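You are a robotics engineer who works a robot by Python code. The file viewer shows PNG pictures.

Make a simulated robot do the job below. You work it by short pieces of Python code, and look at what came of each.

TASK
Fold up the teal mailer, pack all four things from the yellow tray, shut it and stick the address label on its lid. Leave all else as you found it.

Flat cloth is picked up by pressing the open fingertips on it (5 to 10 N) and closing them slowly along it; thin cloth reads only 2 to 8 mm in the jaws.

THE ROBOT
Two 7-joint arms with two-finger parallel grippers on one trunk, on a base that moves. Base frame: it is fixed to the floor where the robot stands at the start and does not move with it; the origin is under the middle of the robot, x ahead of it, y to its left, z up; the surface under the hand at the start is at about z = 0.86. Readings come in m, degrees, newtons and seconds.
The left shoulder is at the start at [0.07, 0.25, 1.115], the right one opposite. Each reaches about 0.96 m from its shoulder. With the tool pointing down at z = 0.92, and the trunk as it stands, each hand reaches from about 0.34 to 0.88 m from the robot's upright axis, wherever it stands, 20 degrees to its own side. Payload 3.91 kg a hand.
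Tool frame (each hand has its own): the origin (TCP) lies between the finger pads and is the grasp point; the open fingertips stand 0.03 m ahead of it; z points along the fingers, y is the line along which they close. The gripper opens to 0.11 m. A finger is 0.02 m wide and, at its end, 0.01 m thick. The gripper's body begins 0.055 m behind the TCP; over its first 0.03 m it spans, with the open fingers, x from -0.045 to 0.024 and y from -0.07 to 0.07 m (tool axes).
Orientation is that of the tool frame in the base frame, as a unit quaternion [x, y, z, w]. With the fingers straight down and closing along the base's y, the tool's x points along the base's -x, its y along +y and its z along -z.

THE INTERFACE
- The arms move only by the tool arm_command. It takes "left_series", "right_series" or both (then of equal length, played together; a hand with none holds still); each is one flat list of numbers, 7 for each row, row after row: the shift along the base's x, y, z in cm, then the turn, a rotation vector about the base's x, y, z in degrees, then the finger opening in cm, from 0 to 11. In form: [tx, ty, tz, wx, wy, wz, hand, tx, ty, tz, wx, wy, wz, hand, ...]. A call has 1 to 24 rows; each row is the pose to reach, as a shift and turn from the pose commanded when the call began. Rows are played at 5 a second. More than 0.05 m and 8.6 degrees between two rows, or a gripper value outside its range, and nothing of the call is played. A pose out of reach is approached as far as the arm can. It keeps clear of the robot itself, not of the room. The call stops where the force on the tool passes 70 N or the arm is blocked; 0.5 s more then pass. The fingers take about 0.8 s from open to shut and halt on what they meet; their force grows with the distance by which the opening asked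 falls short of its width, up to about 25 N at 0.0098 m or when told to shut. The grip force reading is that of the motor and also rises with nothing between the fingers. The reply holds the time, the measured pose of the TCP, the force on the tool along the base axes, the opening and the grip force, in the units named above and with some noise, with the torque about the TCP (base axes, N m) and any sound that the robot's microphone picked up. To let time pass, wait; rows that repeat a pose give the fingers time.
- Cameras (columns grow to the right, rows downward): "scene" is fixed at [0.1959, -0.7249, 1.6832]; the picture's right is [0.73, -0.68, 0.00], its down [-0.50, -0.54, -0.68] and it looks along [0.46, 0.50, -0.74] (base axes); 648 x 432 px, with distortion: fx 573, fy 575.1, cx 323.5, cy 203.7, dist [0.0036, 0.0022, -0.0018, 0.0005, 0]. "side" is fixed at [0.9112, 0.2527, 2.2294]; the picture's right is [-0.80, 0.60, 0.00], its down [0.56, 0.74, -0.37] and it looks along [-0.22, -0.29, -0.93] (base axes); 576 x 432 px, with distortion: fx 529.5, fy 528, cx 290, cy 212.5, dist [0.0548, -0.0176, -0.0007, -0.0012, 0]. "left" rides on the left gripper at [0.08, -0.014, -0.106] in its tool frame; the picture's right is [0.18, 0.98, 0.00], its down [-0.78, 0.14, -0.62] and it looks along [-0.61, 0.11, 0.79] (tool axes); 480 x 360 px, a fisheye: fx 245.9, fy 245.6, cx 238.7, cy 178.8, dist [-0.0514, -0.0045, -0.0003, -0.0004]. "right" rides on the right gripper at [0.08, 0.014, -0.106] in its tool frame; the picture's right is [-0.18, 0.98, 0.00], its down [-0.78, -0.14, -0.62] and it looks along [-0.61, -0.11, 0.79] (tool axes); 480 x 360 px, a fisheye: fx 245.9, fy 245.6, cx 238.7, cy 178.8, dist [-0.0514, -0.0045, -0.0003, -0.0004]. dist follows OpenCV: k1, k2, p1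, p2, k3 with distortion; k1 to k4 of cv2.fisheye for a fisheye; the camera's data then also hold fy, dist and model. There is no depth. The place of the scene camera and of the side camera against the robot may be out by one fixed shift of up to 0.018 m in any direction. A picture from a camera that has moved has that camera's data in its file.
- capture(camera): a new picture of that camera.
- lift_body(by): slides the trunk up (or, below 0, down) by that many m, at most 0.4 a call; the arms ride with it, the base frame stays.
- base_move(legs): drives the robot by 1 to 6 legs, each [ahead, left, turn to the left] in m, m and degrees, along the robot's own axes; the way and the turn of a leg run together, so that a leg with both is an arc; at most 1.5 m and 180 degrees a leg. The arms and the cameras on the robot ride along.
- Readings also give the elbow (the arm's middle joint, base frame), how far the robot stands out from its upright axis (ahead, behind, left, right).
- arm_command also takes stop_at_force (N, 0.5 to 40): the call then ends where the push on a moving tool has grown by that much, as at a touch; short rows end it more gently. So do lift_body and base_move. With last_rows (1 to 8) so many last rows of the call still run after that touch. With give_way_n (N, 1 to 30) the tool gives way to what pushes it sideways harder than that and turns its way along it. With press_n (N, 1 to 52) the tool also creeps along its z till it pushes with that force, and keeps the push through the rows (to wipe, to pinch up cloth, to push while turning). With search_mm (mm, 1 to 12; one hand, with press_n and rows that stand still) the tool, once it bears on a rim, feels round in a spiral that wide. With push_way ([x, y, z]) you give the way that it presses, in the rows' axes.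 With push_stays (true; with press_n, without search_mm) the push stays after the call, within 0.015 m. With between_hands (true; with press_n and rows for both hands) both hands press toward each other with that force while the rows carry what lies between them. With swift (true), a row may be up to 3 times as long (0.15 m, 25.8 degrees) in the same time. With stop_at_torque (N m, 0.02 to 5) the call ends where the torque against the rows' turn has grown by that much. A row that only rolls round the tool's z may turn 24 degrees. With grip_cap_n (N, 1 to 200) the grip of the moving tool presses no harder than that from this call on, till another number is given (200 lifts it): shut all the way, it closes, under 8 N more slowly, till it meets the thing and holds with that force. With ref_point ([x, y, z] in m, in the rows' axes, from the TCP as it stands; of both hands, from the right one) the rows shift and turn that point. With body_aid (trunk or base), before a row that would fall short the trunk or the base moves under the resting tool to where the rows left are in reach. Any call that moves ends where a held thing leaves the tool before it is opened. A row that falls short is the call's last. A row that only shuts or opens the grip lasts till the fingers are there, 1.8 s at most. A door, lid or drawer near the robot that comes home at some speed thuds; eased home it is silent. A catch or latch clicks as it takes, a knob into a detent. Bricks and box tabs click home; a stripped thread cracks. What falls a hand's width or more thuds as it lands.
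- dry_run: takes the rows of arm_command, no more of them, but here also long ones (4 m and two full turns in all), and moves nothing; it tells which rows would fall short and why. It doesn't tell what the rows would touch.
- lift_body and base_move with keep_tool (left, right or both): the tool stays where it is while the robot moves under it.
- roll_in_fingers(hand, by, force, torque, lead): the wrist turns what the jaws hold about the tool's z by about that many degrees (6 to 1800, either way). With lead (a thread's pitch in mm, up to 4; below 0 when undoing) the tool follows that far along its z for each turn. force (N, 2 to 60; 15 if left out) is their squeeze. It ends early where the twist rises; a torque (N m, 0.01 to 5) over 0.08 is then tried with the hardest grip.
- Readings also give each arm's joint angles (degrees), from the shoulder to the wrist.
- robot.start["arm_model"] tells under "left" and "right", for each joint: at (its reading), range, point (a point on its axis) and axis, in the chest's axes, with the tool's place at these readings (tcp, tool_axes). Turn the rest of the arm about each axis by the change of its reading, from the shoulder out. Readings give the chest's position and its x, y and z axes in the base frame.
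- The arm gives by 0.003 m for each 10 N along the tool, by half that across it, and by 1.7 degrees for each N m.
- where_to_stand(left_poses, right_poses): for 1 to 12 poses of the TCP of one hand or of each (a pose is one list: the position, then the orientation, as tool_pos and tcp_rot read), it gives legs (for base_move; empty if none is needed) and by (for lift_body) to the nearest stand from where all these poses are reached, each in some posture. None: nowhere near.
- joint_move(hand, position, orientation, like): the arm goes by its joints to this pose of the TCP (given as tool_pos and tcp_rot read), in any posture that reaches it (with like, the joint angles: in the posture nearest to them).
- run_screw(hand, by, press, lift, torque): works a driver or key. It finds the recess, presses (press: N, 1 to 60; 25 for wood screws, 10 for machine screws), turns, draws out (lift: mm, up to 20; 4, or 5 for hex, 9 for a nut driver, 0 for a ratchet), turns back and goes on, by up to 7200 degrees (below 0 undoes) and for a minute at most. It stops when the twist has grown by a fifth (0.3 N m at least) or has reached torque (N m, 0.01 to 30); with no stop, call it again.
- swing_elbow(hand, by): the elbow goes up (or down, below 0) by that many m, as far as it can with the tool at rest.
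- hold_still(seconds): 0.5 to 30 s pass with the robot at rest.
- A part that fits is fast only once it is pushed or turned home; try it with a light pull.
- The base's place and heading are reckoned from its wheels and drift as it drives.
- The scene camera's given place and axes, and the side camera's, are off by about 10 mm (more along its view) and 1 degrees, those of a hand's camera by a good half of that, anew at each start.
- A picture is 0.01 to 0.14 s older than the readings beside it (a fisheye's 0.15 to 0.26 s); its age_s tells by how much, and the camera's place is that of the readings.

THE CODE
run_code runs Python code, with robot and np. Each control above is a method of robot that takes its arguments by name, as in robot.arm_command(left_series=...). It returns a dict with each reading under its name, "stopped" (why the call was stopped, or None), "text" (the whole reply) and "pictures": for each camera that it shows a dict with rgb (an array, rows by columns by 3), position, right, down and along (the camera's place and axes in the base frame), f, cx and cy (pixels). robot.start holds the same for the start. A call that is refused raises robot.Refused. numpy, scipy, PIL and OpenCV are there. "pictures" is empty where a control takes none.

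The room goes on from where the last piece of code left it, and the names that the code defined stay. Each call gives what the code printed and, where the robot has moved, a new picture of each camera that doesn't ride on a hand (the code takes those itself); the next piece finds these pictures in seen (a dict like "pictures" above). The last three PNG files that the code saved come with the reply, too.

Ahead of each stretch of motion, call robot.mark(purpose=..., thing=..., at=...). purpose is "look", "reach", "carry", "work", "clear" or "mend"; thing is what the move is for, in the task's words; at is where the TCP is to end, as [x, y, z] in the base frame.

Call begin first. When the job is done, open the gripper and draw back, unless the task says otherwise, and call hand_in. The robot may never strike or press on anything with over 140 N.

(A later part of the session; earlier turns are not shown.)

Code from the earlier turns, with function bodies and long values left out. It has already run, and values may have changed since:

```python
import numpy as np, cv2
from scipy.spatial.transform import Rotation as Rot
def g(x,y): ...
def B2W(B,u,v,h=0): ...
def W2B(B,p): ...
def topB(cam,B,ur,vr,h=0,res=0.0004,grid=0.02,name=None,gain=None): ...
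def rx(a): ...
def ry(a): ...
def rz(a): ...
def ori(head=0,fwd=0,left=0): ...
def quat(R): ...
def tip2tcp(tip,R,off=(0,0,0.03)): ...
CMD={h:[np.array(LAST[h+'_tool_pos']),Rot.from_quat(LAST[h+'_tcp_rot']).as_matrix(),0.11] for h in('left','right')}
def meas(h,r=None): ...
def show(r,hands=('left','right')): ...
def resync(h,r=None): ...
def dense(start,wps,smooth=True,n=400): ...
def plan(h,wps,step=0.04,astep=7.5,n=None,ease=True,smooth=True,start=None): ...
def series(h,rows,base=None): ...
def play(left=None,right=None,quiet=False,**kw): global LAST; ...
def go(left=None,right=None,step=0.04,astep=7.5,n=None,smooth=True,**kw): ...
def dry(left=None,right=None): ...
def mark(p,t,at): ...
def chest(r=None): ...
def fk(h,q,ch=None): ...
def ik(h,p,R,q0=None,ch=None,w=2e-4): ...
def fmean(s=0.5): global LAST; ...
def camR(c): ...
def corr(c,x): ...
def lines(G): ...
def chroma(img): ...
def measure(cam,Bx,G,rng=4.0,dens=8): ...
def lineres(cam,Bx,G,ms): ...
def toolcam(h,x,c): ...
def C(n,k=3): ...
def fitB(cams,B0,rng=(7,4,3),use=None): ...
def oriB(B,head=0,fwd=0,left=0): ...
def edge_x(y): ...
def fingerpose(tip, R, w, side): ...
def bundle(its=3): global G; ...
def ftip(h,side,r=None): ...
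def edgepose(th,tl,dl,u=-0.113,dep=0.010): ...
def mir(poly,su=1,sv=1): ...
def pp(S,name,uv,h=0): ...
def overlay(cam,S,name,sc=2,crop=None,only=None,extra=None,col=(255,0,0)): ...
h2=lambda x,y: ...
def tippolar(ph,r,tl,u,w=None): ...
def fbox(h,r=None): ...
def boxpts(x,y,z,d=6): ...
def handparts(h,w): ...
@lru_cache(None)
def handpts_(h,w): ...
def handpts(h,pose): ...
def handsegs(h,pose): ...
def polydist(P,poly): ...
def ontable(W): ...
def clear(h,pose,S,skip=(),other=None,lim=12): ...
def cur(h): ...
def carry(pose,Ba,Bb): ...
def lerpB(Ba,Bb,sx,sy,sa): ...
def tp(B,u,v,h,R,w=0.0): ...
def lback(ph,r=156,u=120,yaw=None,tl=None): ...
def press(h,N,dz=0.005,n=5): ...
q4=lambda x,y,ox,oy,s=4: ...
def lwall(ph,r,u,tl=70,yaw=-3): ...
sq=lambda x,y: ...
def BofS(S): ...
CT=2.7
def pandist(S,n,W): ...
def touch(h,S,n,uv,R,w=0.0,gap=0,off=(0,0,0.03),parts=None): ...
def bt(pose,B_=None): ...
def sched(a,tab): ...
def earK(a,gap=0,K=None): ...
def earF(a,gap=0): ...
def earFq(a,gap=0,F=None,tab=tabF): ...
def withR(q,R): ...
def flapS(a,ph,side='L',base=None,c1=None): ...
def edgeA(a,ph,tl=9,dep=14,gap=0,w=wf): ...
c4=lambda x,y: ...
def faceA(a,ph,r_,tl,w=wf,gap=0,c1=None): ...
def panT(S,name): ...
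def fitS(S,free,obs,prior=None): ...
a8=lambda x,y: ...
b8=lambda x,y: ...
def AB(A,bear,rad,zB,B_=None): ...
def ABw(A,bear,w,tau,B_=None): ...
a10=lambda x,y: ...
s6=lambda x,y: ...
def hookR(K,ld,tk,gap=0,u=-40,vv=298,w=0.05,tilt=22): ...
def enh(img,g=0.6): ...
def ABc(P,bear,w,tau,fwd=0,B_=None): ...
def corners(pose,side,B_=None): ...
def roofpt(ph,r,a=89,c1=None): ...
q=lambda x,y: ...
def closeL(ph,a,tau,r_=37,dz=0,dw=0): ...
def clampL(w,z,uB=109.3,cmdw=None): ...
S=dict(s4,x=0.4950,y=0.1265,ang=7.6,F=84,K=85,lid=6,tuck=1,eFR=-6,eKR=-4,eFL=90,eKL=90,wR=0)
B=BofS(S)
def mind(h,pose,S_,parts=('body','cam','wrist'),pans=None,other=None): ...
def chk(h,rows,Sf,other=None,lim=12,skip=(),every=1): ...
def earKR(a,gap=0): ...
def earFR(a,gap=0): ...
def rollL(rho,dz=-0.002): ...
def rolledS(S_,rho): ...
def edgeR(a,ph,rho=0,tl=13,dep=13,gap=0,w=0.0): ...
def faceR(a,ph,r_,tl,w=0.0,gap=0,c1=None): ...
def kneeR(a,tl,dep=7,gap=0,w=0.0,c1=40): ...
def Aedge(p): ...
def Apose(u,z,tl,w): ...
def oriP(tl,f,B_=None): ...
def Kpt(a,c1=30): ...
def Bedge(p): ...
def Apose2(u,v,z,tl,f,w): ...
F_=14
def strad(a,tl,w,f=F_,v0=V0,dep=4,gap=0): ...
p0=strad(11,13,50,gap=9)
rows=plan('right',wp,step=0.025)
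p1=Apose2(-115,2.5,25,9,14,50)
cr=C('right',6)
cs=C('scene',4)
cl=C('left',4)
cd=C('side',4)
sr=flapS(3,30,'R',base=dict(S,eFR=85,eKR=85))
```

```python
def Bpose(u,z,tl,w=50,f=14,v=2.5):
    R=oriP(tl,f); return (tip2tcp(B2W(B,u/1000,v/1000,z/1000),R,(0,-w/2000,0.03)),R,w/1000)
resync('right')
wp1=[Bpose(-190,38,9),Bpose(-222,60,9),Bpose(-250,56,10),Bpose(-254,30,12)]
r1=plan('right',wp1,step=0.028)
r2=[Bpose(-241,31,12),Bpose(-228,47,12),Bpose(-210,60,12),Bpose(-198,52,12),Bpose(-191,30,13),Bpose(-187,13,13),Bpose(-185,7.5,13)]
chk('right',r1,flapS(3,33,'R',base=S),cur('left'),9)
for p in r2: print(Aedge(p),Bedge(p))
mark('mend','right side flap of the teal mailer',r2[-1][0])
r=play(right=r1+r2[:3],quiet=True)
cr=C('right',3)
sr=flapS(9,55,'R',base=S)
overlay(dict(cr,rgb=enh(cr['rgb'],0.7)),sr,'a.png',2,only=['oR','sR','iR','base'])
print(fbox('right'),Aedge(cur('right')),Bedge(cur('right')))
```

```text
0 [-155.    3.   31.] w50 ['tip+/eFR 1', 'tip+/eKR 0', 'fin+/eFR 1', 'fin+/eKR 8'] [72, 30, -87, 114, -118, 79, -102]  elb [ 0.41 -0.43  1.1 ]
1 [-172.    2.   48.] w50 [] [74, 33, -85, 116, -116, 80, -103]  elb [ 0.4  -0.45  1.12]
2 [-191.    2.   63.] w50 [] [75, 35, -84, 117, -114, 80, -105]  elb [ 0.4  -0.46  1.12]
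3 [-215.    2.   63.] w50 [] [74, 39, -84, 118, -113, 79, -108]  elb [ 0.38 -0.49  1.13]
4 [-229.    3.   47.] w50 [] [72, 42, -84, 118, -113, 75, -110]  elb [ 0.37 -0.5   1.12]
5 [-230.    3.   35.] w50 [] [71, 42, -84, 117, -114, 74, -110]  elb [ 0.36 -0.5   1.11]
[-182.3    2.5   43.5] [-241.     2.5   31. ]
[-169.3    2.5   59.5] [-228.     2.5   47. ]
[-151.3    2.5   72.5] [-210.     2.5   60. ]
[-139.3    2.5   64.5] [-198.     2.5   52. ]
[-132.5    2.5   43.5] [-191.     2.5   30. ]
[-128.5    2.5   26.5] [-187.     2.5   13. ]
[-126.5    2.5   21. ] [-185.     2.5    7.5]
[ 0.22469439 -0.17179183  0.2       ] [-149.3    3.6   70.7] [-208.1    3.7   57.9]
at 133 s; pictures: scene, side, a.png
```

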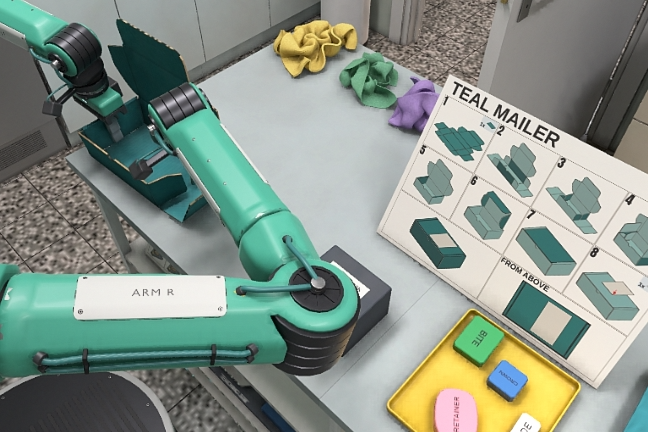

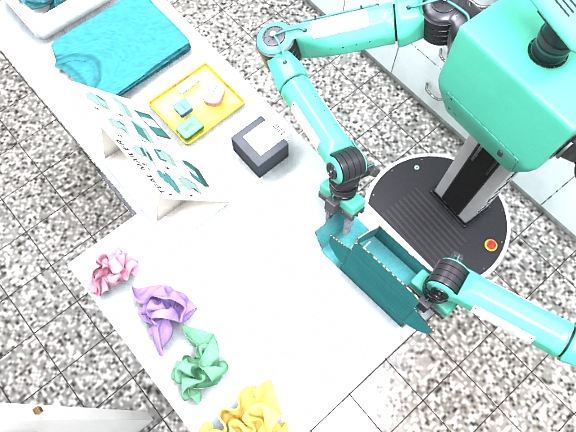

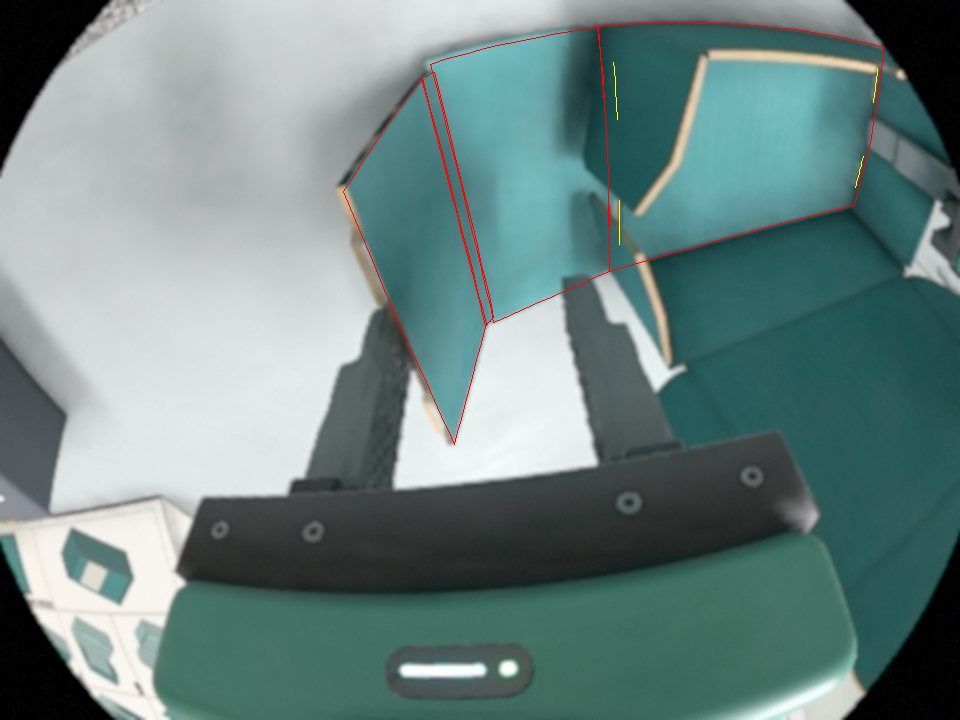

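```python
resync('right')
r=play(right=r2[3:],left=[rollL(0,-0.004),rollL(1.5,-0.003),rollL(3,-0.003),rollL(3.8,-0.003)])
cr=C('right',5); cs=C('scene',4)
sr=rolledS(flapS(3,72,'R',base=dict(S,eFR=75,eKR=75)),2.2)
overlay(dict(cr,rgb=enh(cr['rgb'],0.6)),sr,'a.png',2,only=['oR','sR','iR','base','eFR'])
overlay(dict(cs,rgb=enh(cs['rgb'],0.6)),sr,'b.png',7,(130,140,260,250),only=['oR','sR','iR'])
print(fbox('right'),Aedge(cur('right')),Bedge(cur('right')))
```

```text
t=134.6 stopped=None
 left tcp [0.4734 0.2311 0.8999] tip [0.4762 0.2302 0.87  ] F [0.0, 1.4, 4.4] T [0.42, 0.13, 0.06] w 0.0089 g 25.0 q [75.0, 56.1, -93.0, 123.4, -110.1, 78.2, -103.2]
 right tcp [ 0.5114 -0.0406  0.9064] tip [ 0.5177 -0.0331  0.878 ] F [0.3, -1.5, 1.2] T [0.01, 0.06, 0.0] w 0.0500 g 0.5 q [70.0, 33.1, -87.0, 115.2, -118.9, 73.7, -103.1]
 | left joints allow a turn about the tool's z of: [70.0, -280.0]
 | right joints allow a turn about the tool's z of: [320.0, -100.0]
[ 1.52650023 -0.09898008 -1.2       ] [-127.1    1.2   22.8] [-185.5    1.5    9.2]
at 135 s; pictures: scene, side, a.png, b.png
```

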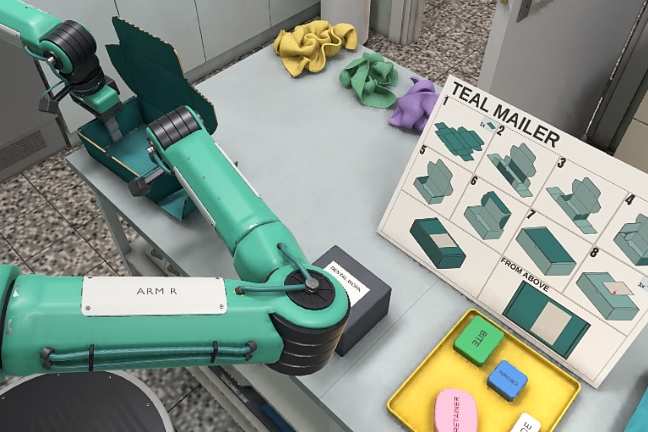

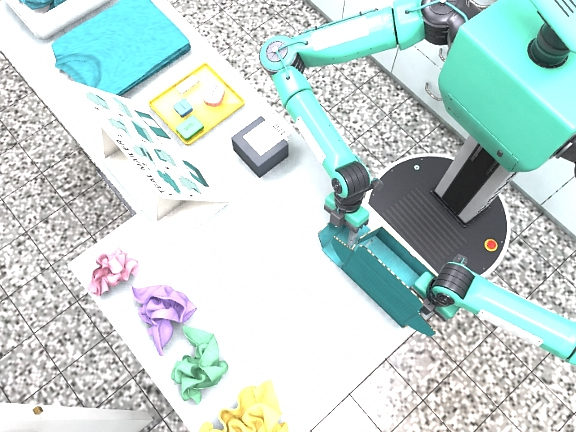

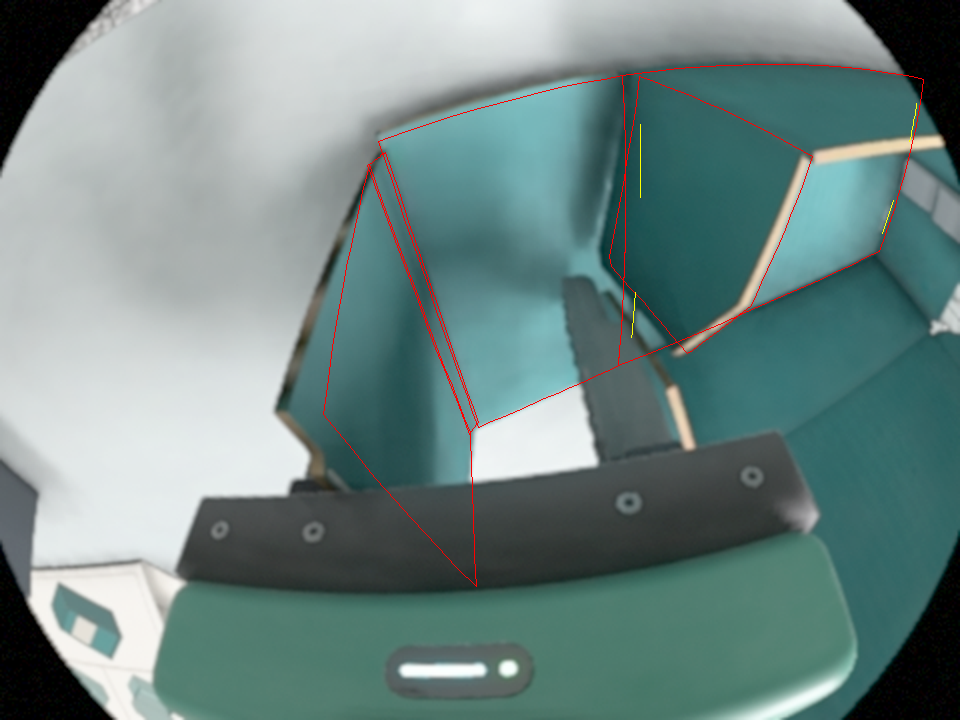

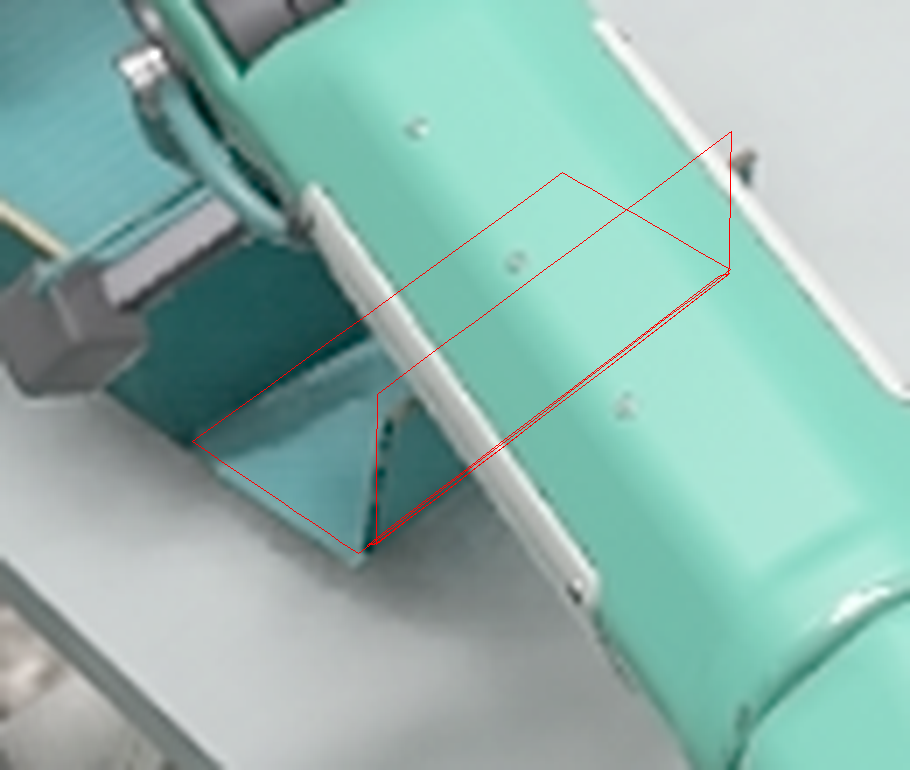

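```python
V0=3.8
def strad(a,tl,w,f=F_,v0=V0,dep=5.5,gap=-1.0):
    R=oriP(tl,f); R1=oriP(tl,0)
    tipB=Kpt(a)+R1[:,2]*dep/1000-R1[:,1]*gap/1000+B['v']*v0/1000
    return (tip2tcp(tipB,R,(0,-w/2000,0.03)),R,w/1000)
Ra=[Bpose(-180,7,13,v=V0),Bpose(-177.5,7,13,v=V0),strad(12,12,50),strad(17,9,50)]
La=[rollL(3.6,-0.003),rollL(2.4,-0.004),rollL(0.2,-0.005),rollL(-1.5,-0.006)]
Rb=[strad(23,4,50),strad(30,-2,50),strad(38,-7,45)]
for p in Ra+Rb: print(Aedge(p),Bedge(p))
mark('work','right side wall of the teal mailer',Rb[-1][0])
r=play(right=Ra,left=La,quiet=True); print(fbox('right'),fbox('left'),Bedge(cur('right')))
r=play(right=Rb,stop_at_force=8)
cr=C('right',4); cs=C('scene',4); cl=C('left',3)
sr=flapS(38,60,'R',base=dict(S,eFR=90,eKR=88))
overlay(dict(cr,rgb=enh(cr['rgb'],0.6)),sr,'a.png',2,only=['oR','sR','iR','base','eFR'])
overlay(dict(cs,rgb=enh(cs['rgb'],0.6)),sr,'b.png',7,(130,140,260,250),only=['oR','sR','iR'])
overlay(dict(cl,rgb=enh(cl['rgb'],0.55)),sr,'c.png',6,(0,50,110,210),only=['base','eKR','eFR'])
print(fbox('right'),Aedge(cur('right')),Bedge(cur('right')))
```

```text
[-121.5    3.8   20.5] [-180.     3.8    7. ]
[-119.     3.8   20.5] [-177.5    3.8    7. ]
[-117.9    3.8   20.8] [-176.6    3.8    8.3]
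[-116.     3.8   23.7] [-175.3    3.8   14.3]
[-113.3    3.8   25.5] [-173.2    3.8   21.3]
[-109.9    3.8   27.1] [-169.8    3.8   29.2]
[-110.1    3.8   30.8] [-164.7    3.8   37.5]
!! off left [-0.0011  0.0017  0.0041] 0.8
[ 0.09257947 -0.69385088  0.7       ] [ -5.82854544   1.34091685 -12.9       ] [-176.4    2.8   15.6]
t=137.8 stopped=None
 left tcp [0.4739 0.2296 0.898 ] tip [0.4764 0.2304 0.8681] F [-1.8, 4.5, 11.6] T [-0.62, 0.08, 0.03] w 0.0090 g 25.1 q [75.7, 53.8, -93.7, 122.8, -110.8, 81.8, -101.4]
 right tcp [ 0.5103 -0.014   0.9271] tip [ 0.5182 -0.0166  0.8983] F [0.3, -1.7, 0.5] T [-0.01, 0.03, -0.04] w 0.0456 g 0.7 q [77.7, 20.0, -92.3, 110.6, -118.3, 93.2, -97.6]
 | right joints allow a turn about the tool's z of: [290.0, -80.0]
[ 1.72474334 -0.0725288  -0.5       ] [-112.3    4.    31. ] [-167.5    4.1   37.9]
at 138 s; pictures: scene, side, a.png, b.png, c.png
```

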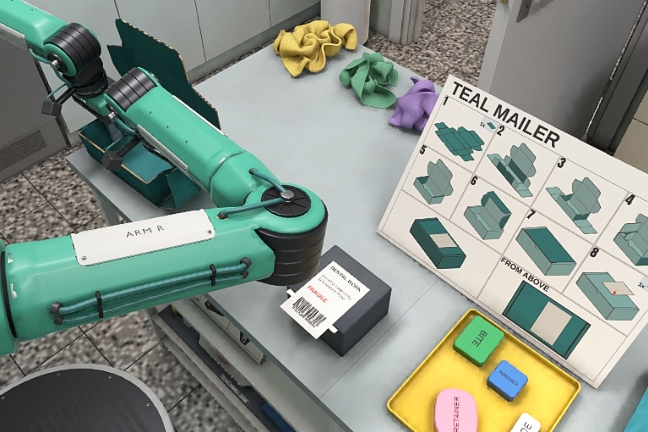

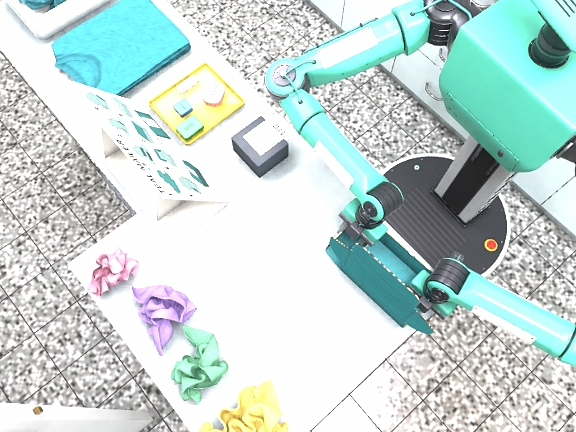

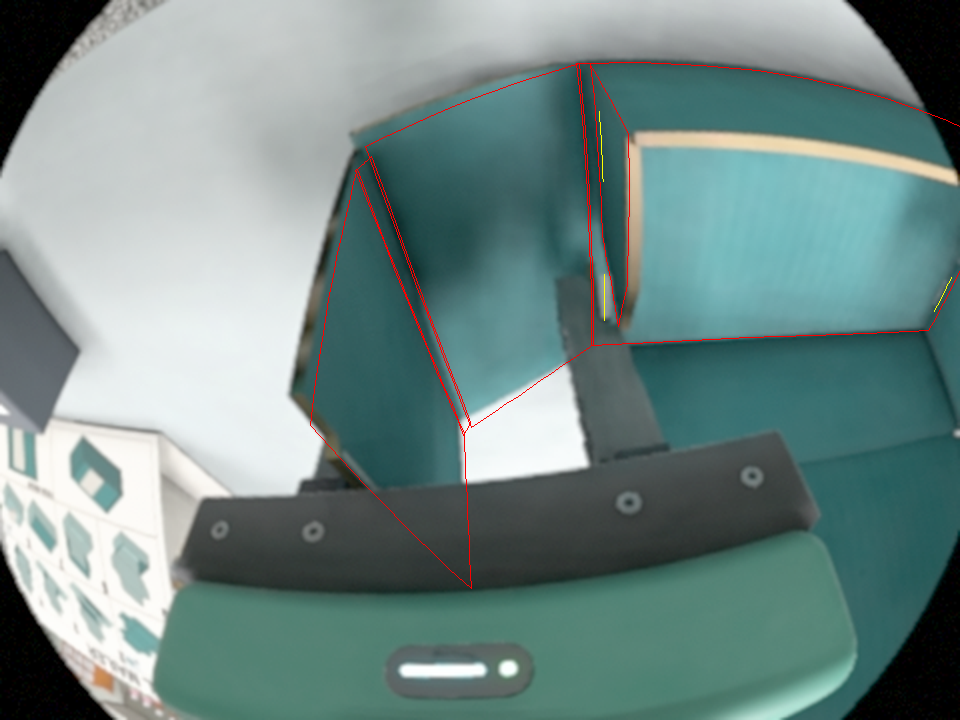

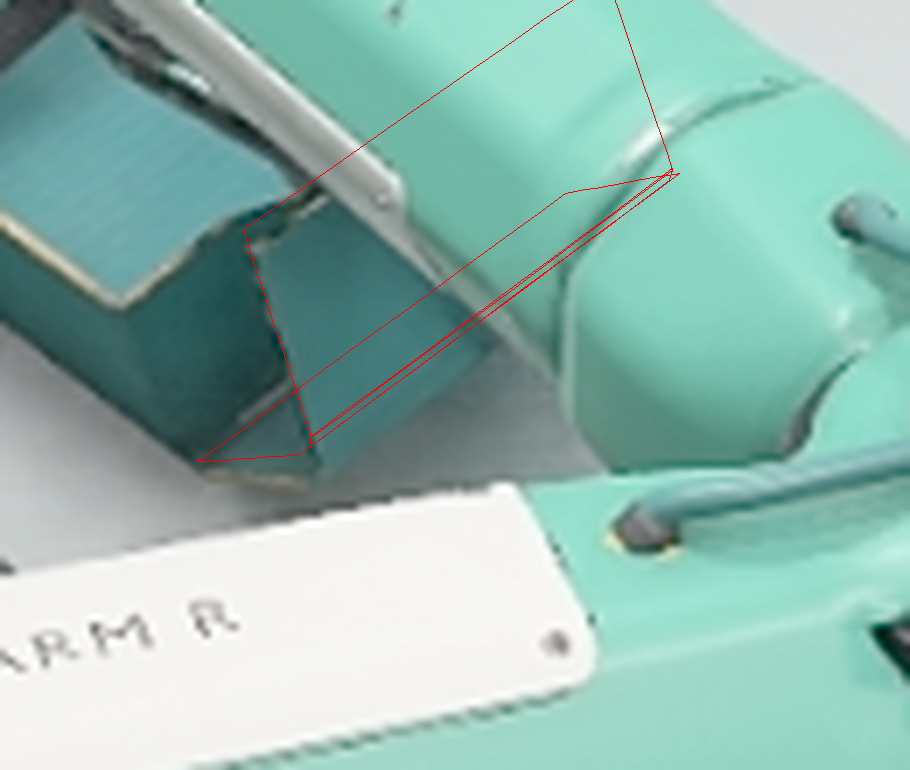

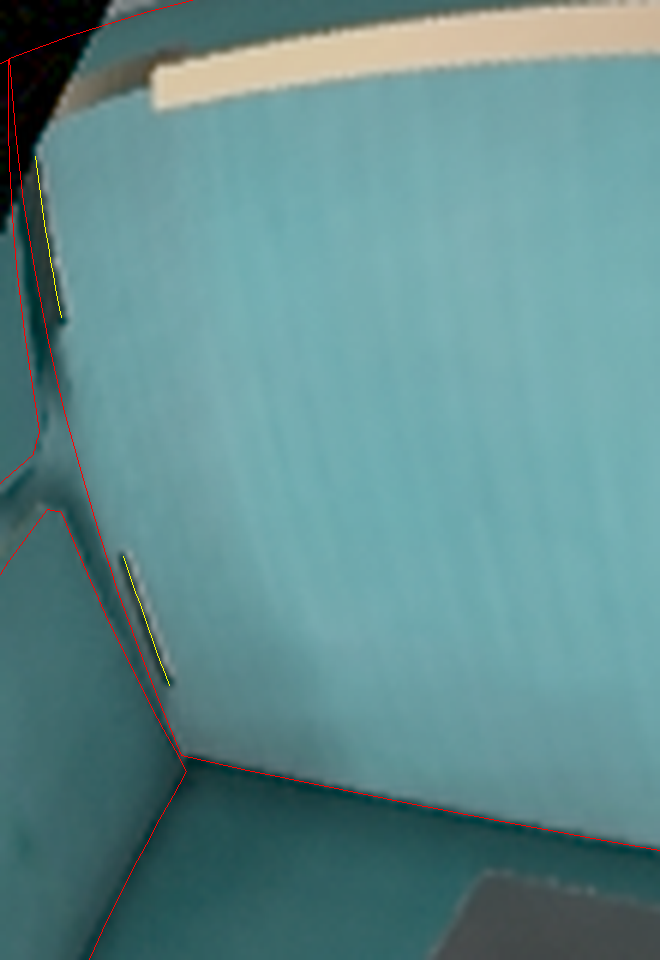

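```python
def wallB(a,L,tl,w,f=0,v=0,gap=0):
    e=pp(flapS(a,45,'R',base=S),'oR',(-107.6-L,0),h=-CT-1.2-gap)[0]+B['v']*v/1000
    R=oriP(tl,f); return (tip2tcp(e,R,(0,-w/2000,0.03)),R,w/1000)
resync('right')
ks=[(44,-5,41,14,3.8,8),(52,1,37,12,3.3,9),(60,7,40,9,2.5,9.5),(68,13,52,6,1.5,10)]
Rr=[strad(a,tl,w,f=f,v0=v,dep=d,gap=0) for a,tl,w,f,v,d in ks]+[wallB(75,62,20,65,3,1),wallB(81,62,27,77),wallB(85,62,34,87),wallB(87,62,40,94)]
als=[k[0] for k in ks]+[75,81,85,87]
for p,a in zip(Rr,als): print(a,Aedge(p),Bedge(p),clear('right',p,flapS(a,42,'R',base=dict(S,eFR=86,eKR=86)),other=cur('left'),lim=9))
r=play(right=Rr)
cr=C('right',4); cs=C('scene',4); cd=C('side',3)
sr=flapS(87,42,'R',base=dict(S,eFR=88,eKR=88))
overlay(dict(cr,rgb=enh(cr['rgb'],0.6)),sr,'a.png',2,only=['oR','sR','iR','base','eFR'])
overlay(dict(cs,rgb=enh(cs['rgb'],0.6)),sr,'b.png',6,(110,100,260,230),only=['oR','sR','iR'])
overlay(cd,sr,'c.png',8,(320,200,430,310),only=['oR','sR','iR'])
print(fbox('right'),Aedge(cur('right')),Bedge(cur('right')))
```

```text
44 [-109.9    3.8   36.5] [-160.7    3.8   40.9] ['tip+/eFR 0', 'tip+/eKR 0', 'fin+/eFR 1', 'fin+/eKR 6', 'tip-/oR 3', 'tip-/sR 0', 'tip-/iR 0', 'fin-/sR 7', 'fin-/iR 0', 'body/iR 1']
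52 [-105.4    3.3   47.5] [-152.4    3.3   46.7] ['tip+/eFR 2', 'tip+/eKR 0', 'tip-/oR 2', 'tip-/sR 0', 'tip-/iR 0', 'fin-/sR 7', 'fin-/iR 0', 'body/iR 1']
60 [-93.4   2.5  58.1] [-143.     2.5   52. ] ['tip+/eFR 6', 'tip+/eKR 5', 'tip-/oR 1', 'tip-/sR 0', 'tip-/iR 0', 'fin-/sR 8', 'fin-/iR 3', 'body/iR 5']
68 [-72.4   1.5  70.1] [-132.8    1.5   56.1] ['tip-/oR 0', 'tip-/sR 0', 'tip-/iR 2', 'fin-/sR 8', 'fin-/iR 5']
75 [-55.6   1.   83.5] [-126.1    1.    57.9] ['tip-/oR 1', 'tip-/sR 2', 'tip-/iR 5']
81 [-42.3   0.   99. ] [-119.8    0.    59.5] ['tip-/oR 1', 'tip-/sR 3', 'tip-/iR 8']
85 [-35.1   0.  114.4] [-115.5    0.    60.2] ['tip-/eFR 7', 'tip-/eKR 8', 'tip-/oR 1', 'tip-/sR 4']
87 [-33.7   0.  127.3] [-113.4    0.    60.4] ['tip-/eFR 6', 'tip-/eKR 7', 'tip-/oR 1', 'tip-/sR 5']
t=140.6 stopped=None
 left tcp [0.474  0.2295 0.898 ] tip [0.4765 0.2303 0.8681] F [-2.4, 4.4, 12.2] T [-0.52, -0.04, -0.06] w 0.0090 g 24.8 q [75.7, 53.9, -93.7, 122.8, -110.8, 81.7, -101.5]
 right tcp [0.5056 0.0318 0.9775] tip [0.503  0.051  0.9546] F [1.4, -0.7, -0.2] T [-0.07, -0.02, -0.01] w 0.0943 g 0.8 q [63.6, 29.8, -71.1, 108.1, -92.8, 65.1, -117.5]
 | right joints allow a turn about the tool's z of: [290.0, -50.0]
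[ 0.87900982 -1.29512228  0.2       ] [-32.2  -2.1 128.2] [-112.   -2.   61.]
at 141 s; pictures: scene, side, a.png, b.png, c.png
```

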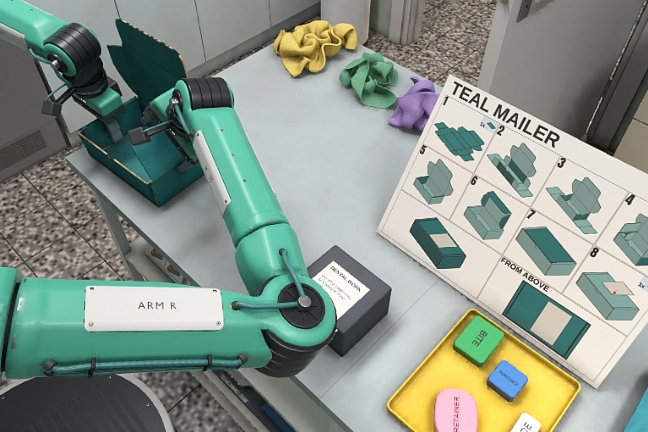

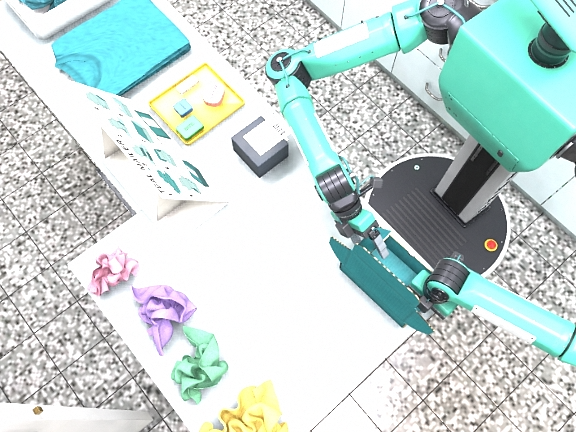

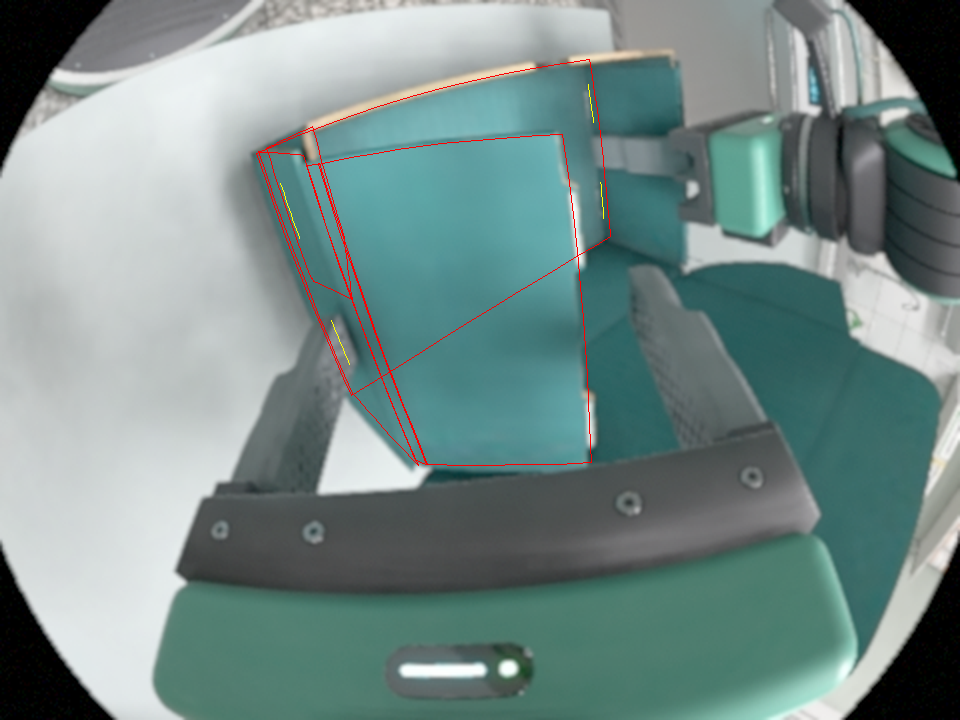

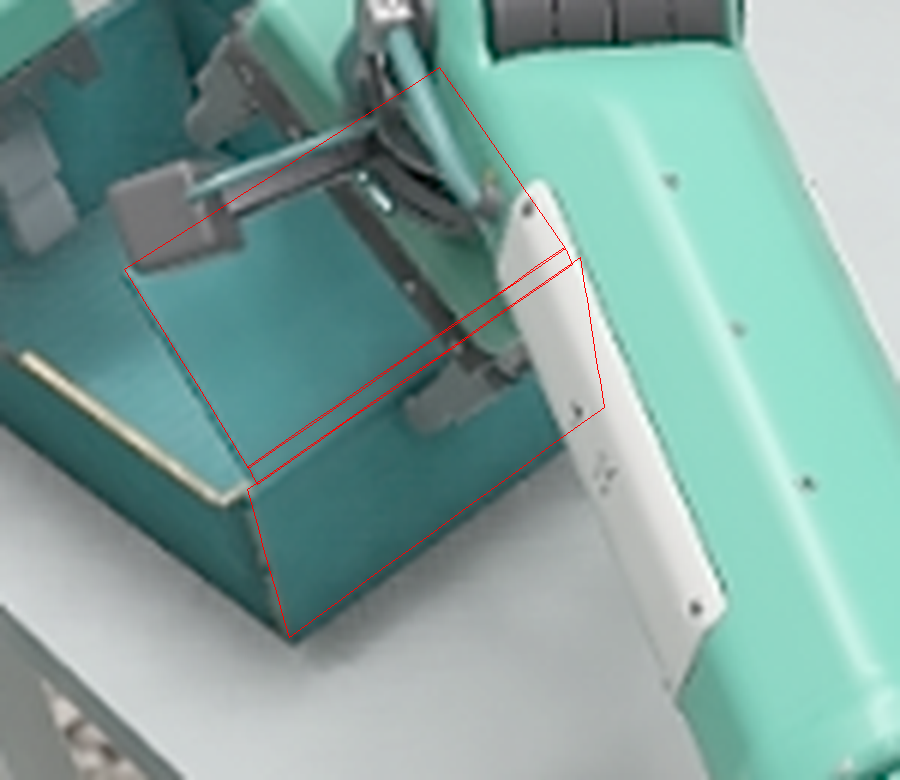

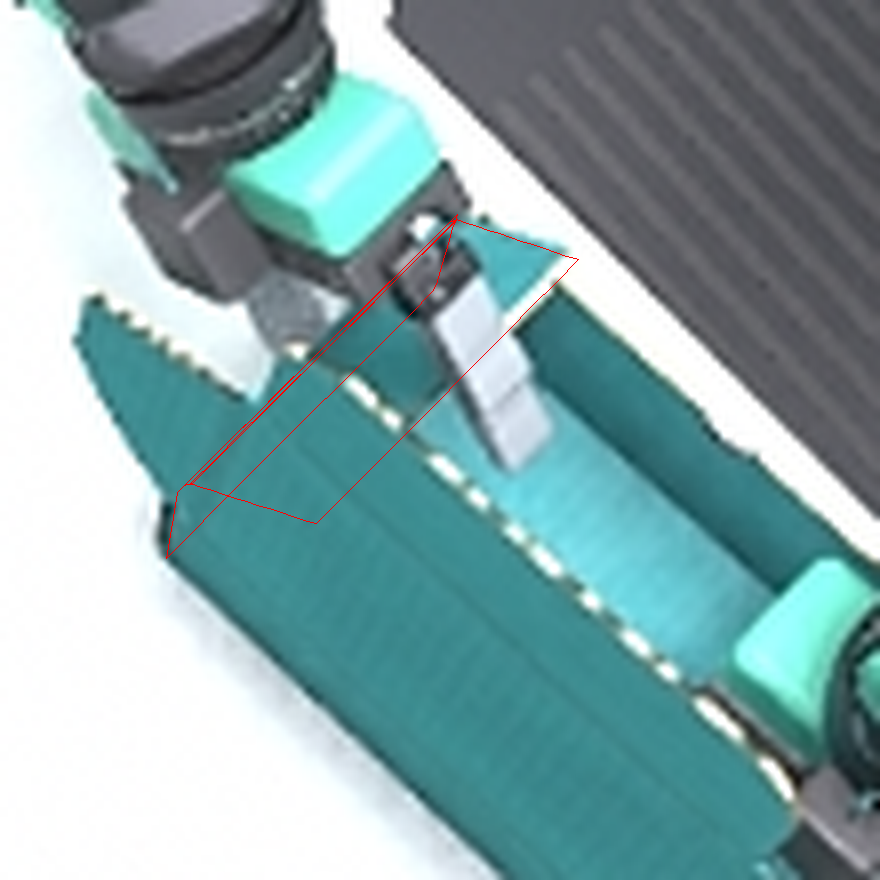

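```python
TH=0.0   # creases hinge at the inner face (the double wall measures 12 mm)
S.update(F=85,K=86,lid=5,eFR=88,eKR=88)
def uz(p): return (W2B(B,p)*1000)[[0,2]]
def pinchR(ph,a,zB,r_=57,gapA=0,gapB=0,tl=None,w=None,f=0,v=0):
    s=flapS(a,ph,'R',base=S)
    A=uz(pp(s,'iR',(-182.5-r_,0),h=-CT-gapA)[0])
    Bp=uz(pp(s,'oR',(-107.6-zB,0),h=-CT-gapB)[0])
    d=A-Bp; tl=np.degrees(np.arctan2(d[1],d[0])) if tl is None else tl; w=np.hypot(*d) if w is None else w
    return Bpose(Bp[0],Bp[1],tl,w,f,v)
sr=flapS(87.5,41,'R',base=S)
overlay(dict(cr,rgb=enh(cr['rgb'],0.6)),sr,'a.png',2,only=['oR','sR','iR','base','eFR','F'])
print('edge',uz(pp(sr,'iR',(-249,0),h=-CT)[0]))
resync('right')
wpa=[pinchR(41,87.5,61,tl=52,w=92),pinchR(41,87.5,61,tl=62,w=86),pinchR(41,88,61,tl=62,w=70)]
ks=[(45,88,61),(60,88.5,60),(75,89,57),(90,89.5,51),(105,90,43),(120,90,34),(135,90,25)]
wpb=[pinchR(*k) for k in ks]
def Ain(p): return (W2B(B,p[0]+p[1]@np.array([0,p[2]/2,0.03]))*1000).round(1)
def tlof(p): return round(float(np.degrees(np.arcsin(p[1][:,2]@B['u']))),1)
for p,k in zip(wpa+wpb,[(41,87.5)]*3+ks): print(k,Ain(p),Bedge(p),tlof(p),round(p[2]*1000),clear('right',p,flapS(k[1],k[0],'R',base=S),other=cur('left'),lim=7,skip=('eFR','eKR')),ik('right',p[0],p[1])[0].round(0))
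```

```text
edge [-69.29077432 128.24099766]
(41, 87.5) [-56.3  -0.  133.3] [-113.    -0.    60.8] 52.0 92 ['tip-/oR 0', 'tip-/sR 6'] [  57.   33.  -66.  107.  -86.   58. -128.]
(41, 87.5) [-72.6  -0.  136.8] [-113.    -0.    60.8] 62.0 86 ['tip-/oR 0'] [  49.   35.  -60.  106.  -78.   55. -138.]
(41, 87.5) [-79.6  -0.  122.7] [-112.4   -0.    60.9] 62.0 70 ['tip+/iR 5', 'tip-/oR 0'] [  48.   35.  -60.  106.  -78.   55. -139.]
(45, 88, 61) [-70.8  -0.  118. ] [-112.4   -0.    60.9] 53.9 71 ['tip+/iR 0', 'tip-/oR 0', 'tip-/sR 7'] [  54.   34.  -65.  107.  -84.   57. -131.]
(60, 88.5, 60) [-59.1  -0.  106.2] [-111.9   -0.    59.9] 41.2 70 ['tip+/iR 0', 'tip-/oR 0', 'tip-/sR 7'] [  62.   31.  -71.  107.  -92.   64. -120.]
(75, 89, 57) [-50.9  -0.   91.9] [-111.3   -0.    56.9] 30.1 70 ['tip+/iR 0', 'tip-/oR 0', 'tip-/sR 7'] [  67.   27.  -75.  106.  -97.   71. -113.]
(90, 89.5, 51) [-46.7  -0.   76.2] [-110.7   -0.    51. ] 21.5 69 ['tip+/iR 0', 'tip-/oR 0'] [  70.   23.  -79.  105. -100.   77. -109.]
(105, 90, 43) [-46.7  -0.   60.2] [-110.3   -0.    43. ] 15.1 66 ['tip+/iR 0', 'tip-/oR 0', 'fin-/oR 6'] [  72.   20.  -82.  103. -101.   81. -107.]
(120, 90, 34) [-51.3  -0.   45.5] [-110.3   -0.    34. ] 11.0 60 ['tip+/iR 0', 'tip-/oR 0', 'fin-/oR 4'] [  73.   19.  -84.  102. -103.   83. -106.]
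(135, 90, 25) [-59.4  -0.   32.5] [-110.3   -0.    25. ] 8.4 51 ['tip+/iR 0', 'tip-/oR 0', 'fin-/oR 3'] [  73.   18.  -85.  101. -104.   84. -106.]
at 141 s; pictures: a.png
```

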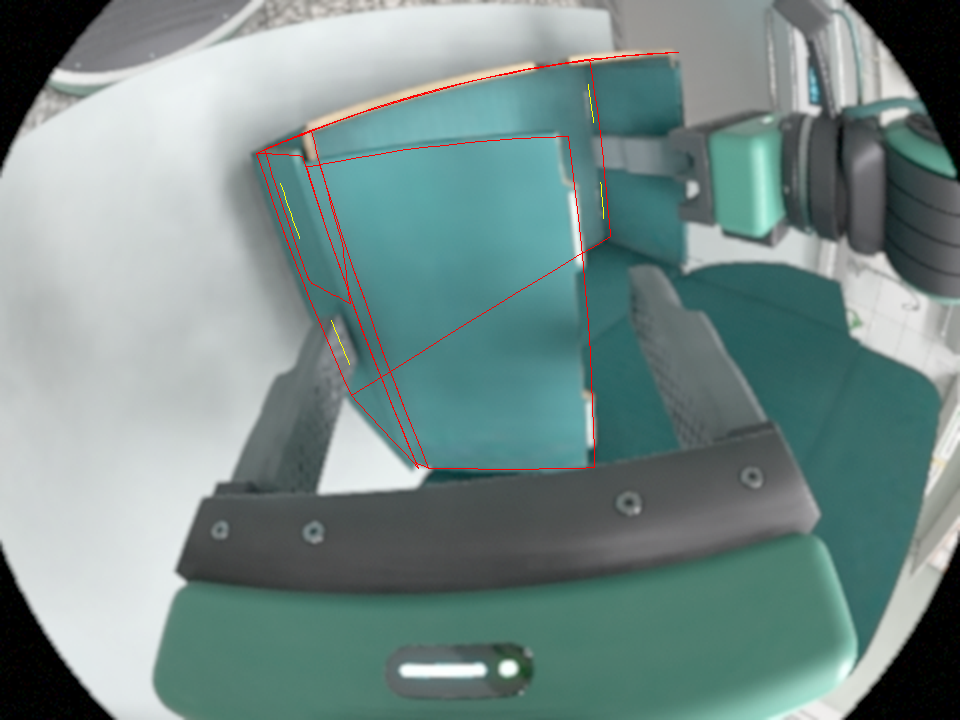

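```python
wpa=[pinchR(41,87.5,61,tl=52,w=94),pinchR(41,87.5,61,tl=63,w=88)]
ra=plan('right',wpa,astep=7,ease=False)+[pinchR(41,87.5,61,tl=64,w=77),pinchR(41,88,61,tl=63,w=68)]
ks=[(45,88,61),(54,88.3,60.5),(63,88.6,59.5),(75,89,57),(88,89.5,52),(102,90,45),(116,90,36),(130,90,28),(143,90,21)]
rb=[pinchR(*k,r_=55 if k[0]<125 else 56) for k in ks]
for i in range(6): rb[i]=pinchR(*ks[i],r_=55,w=68)
rb=[pinchR(41,88,61,tl=59,w=68)]+rb
for p in ra+rb: print(Ain(p),Bedge(p),tlof(p),round(p[2]*1000))
mark('work','right inner wall of the teal mailer',rb[-1][0])
r=play(right=ra+rb)
cr=C('right',4); cs=C('scene',4); cl=C('left',3)
sr=flapS(90,143,'R',base=dict(S,eFR=90,eKR=90))
overlay(dict(cr,rgb=enh(cr['rgb'],0.6)),sr,'a.png',2,only=['oR','sR','iR','base','F'])
overlay(dict(cs,rgb=enh(cs['rgb'],0.6)),sr,'b.png',6,(110,100,260,230),only=['oR','sR','iR'])
overlay(dict(cl,rgb=enh(cl['rgb'],0.55)),sr,'c.png',6,(0,50,110,210),only=['base','iR'])
print(fbox('right'),Ain(cur('right')),Bedge(cur('right')))
```

```text
[-46.9  -0.8 128.7] [-112.4   -0.7   61.2] 45.8 94
[-54.5  -0.  134.5] [-112.9   -0.    60.9] 51.6 94
[-63.5   0.2 137.8] [-112.8    0.2   61.1] 57.3 91
[-73.   -0.  139.2] [-113.    -0.    60.8] 63.0 88
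[-79.2  -0.  130. ] [-113.    -0.    60.8] 64.0 77
[-81.6  -0.  121.5] [-112.4   -0.    60.9] 63.0 68
[-77.4  -0.  119.2] [-112.4   -0.    60.9] 59.0 68
[-72.6  -0.  116. ] [-112.4   -0.    60.9] 54.1 68
[-65.3  -0.  109.7] [-112.1    0.    60.4] 46.5 68
[-59.1   0.  102.4] [-111.8    0.    59.4] 39.2 68
[-52.7  -0.   91.4] [-111.3   -0.    56.9] 30.5 68
[-48.2   0.   78.5] [-110.8   -0.    52. ] 23.0 68
[-45.2  -0.   64.6] [-110.3   -0.    45. ] 16.8 68
[-51.5  -0.   50.2] [-110.3   -0.    36. ] 13.5 61
[-57.1  -0.   37.2] [-110.3   -0.    28. ] 9.8 54
[-65.6  -0.   27.4] [-110.3   -0.    21. ] 8.1 45
Traceback (most recent call last):
  File "code112", line 10, in <module>
    r=play(right=ra+rb)
  File "code5", line 62, in play
    r=robot.arm_command(**{h+'_series':series(h,v[i:i+m]) for h,v in rows.items()},**kw)
Refused: row 11 steps farther than a row can; nothing moved
at 141 s; pictures: scene, side
```

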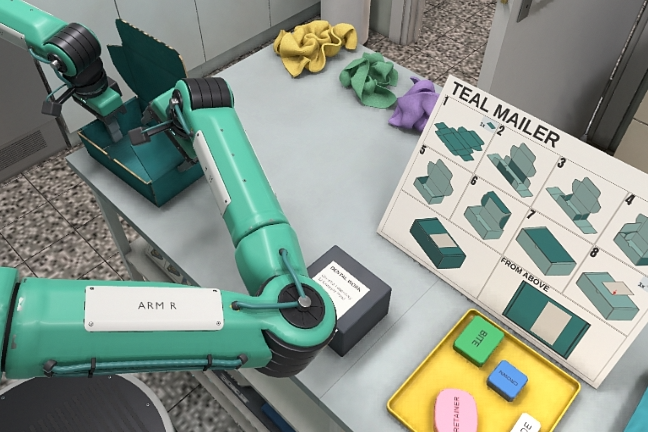

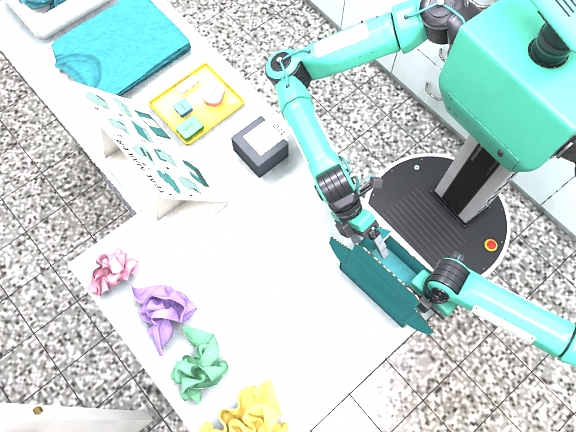

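```python
rb[4]=pinchR(65,88.6,59.5,r_=55,w=68); rb[5]=pinchR(74,89,57,r_=55,w=68)
def steps(h,rows):
    pr=CMD[h]; o=[]
    for p in rows: o.append((round(np.linalg.norm(p[0]-pr[0])*1000),round(np.degrees(Rot.from_matrix(p[1]@pr[1].T).magnitude()),1))); pr=p
    return o
st=steps('right',ra+rb); print(st)
if max(s[1] for s in st)>8.55: rb[3]=pinchR(55,88.3,60.5,r_=55,w=68); print(steps('right',ra+rb))
r=play(right=ra+rb)
cr=C('right',4); cs=C('scene',4); cl=C('left',3)
sr=flapS(90,143,'R',base=dict(S,eFR=90,eKR=90))
overlay(dict(cr,rgb=enh(cr['rgb'],0.6)),sr,'a.png',2,only=['oR','sR','iR','base','F'])
overlay(dict(cs,rgb=enh(cs['rgb'],0.6)),sr,'b.png',6,(110,100,260,230),only=['oR','sR','iR'])
overlay(dict(cl,rgb=enh(cl['rgb'],0.55)),sr,'c.png',6,(0,50,110,210),only=['base','iR'])
print(fbox('right'),Ain(cur('right')),Bedge(cur('right')))
```

```text
[(6, np.float64(5.7)), (6, np.float64(5.7)), (6, np.float64(5.7)), (7, np.float64(5.7)), (6, np.float64(1.0)), (4, np.float64(1.0)), (3, np.float64(4.0)), (4, np.float64(4.9)), (6, np.float64(7.6)), (6, np.float64(7.3)), (1, np.float64(1.7)), (6, np.float64(6.2)), (20, np.float64(14.6)), (11, np.float64(3.2)), (10, np.float64(3.7)), (9, np.float64(1.7))]
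[(6, np.float64(5.7)), (6, np.float64(5.7)), (6, np.float64(5.7)), (7, np.float64(5.7)), (6, np.float64(1.0)), (4, np.float64(1.0)), (3, np.float64(4.0)), (4, np.float64(4.9)), (6, np.float64(7.6)), (1, np.float64(0.8)), (7, np.float64(8.1)), (6, np.float64(6.2)), (20, np.float64(14.6)), (11, np.float64(3.2)), (10, np.float64(3.7)), (9, np.float64(1.7))]
Traceback (most recent call last):
  File "code113", line 9, in <module>
    r=play(right=ra+rb)
  File "code5", line 62, in play
    r=robot.arm_command(**{h+'_series':series(h,v[i:i+m]) for h,v in rows.items()},**kw)
Refused: row 13 steps farther than a row can; nothing moved
at 141 s; pictures: scene, side
```

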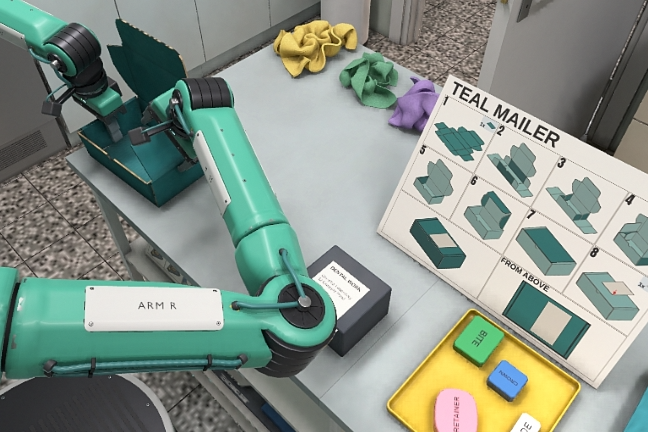

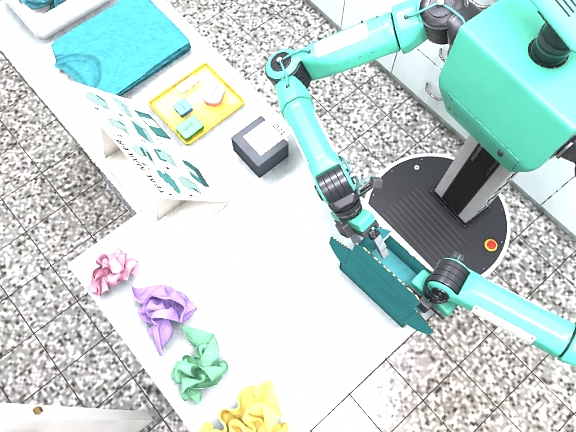

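```python
ks=[(45,88,61),(54,88.3,60.5),(63.5,88.6,59.5),(74.5,89,57),(87,89.5,52),(102,90,45),(116,90,36),(130,90,28),(143,90,21)]
rb=[pinchR(41,88,61,tl=59,w=68)]+[pinchR(*k,r_=55 if k[0]<125 else 56,w=68 if i<5 else (65 if i==5 else None)) for i,k in enumerate(ks)]
st=steps('right',ra+rb); print([(a,float(b)) for a,b in st]); assert max(s[1] for s in st)<8.55
r=play(right=ra+rb)
cr=C('right',4); cs=C('scene',4); cl=C('left',3)
sr=flapS(90,143,'R',base=dict(S,eFR=90,eKR=90))
overlay(dict(cr,rgb=enh(cr['rgb'],0.6)),sr,'a.png',2,only=['oR','sR','iR','base','F'])
overlay(dict(cs,rgb=enh(cs['rgb'],0.6)),sr,'b.png',6,(110,100,260,230),only=['oR','sR','iR'])
overlay(dict(cl,rgb=enh(cl['rgb'],0.55)),sr,'c.png',6,(0,50,110,210),only=['base','iR'])
print(fbox('right'),Ain(cur('right')),Bedge(cur('right')))
```

```text
[(6, 5.7), (6, 5.7), (6, 5.7), (7, 5.7), (6, 1.0), (4, 1.0), (3, 4.0), (4, 4.9), (6, 7.6), (7, 7.7), (8, 7.9), (9, 7.1), (11, 7.1), (11, 3.2), (10, 3.7), (9, 1.7)]
t=144.3 stopped=None
 left tcp [0.4739 0.2292 0.9001] tip [0.4765 0.23   0.8702] F [-1.6, 2.7, 11.8] T [-0.47, -0.3, 0.03] w 0.0090 g 24.6 q [75.7, 53.8, -93.7, 122.8, -110.8, 81.8, -101.4]
 right tcp [0.5083 0.0361 0.918 ] tip [0.5076 0.0403 0.8883] F [-0.8, 1.8, 1.8] T [0.09, 0.03, -0.04] w 0.0460 g 0.9 q [72.7, 18.2, -85.5, 101.3, -104.0, 84.4, -105.8]
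 | right joints allow a turn about the tool's z of: [290.0, -60.0]
[-1.88999308  0.55491093 -1.8       ] [-64.3   1.1  28.4] [-109.9    1.1   21.8]
at 144 s; pictures: scene, side, a.png, b.png, c.png
```

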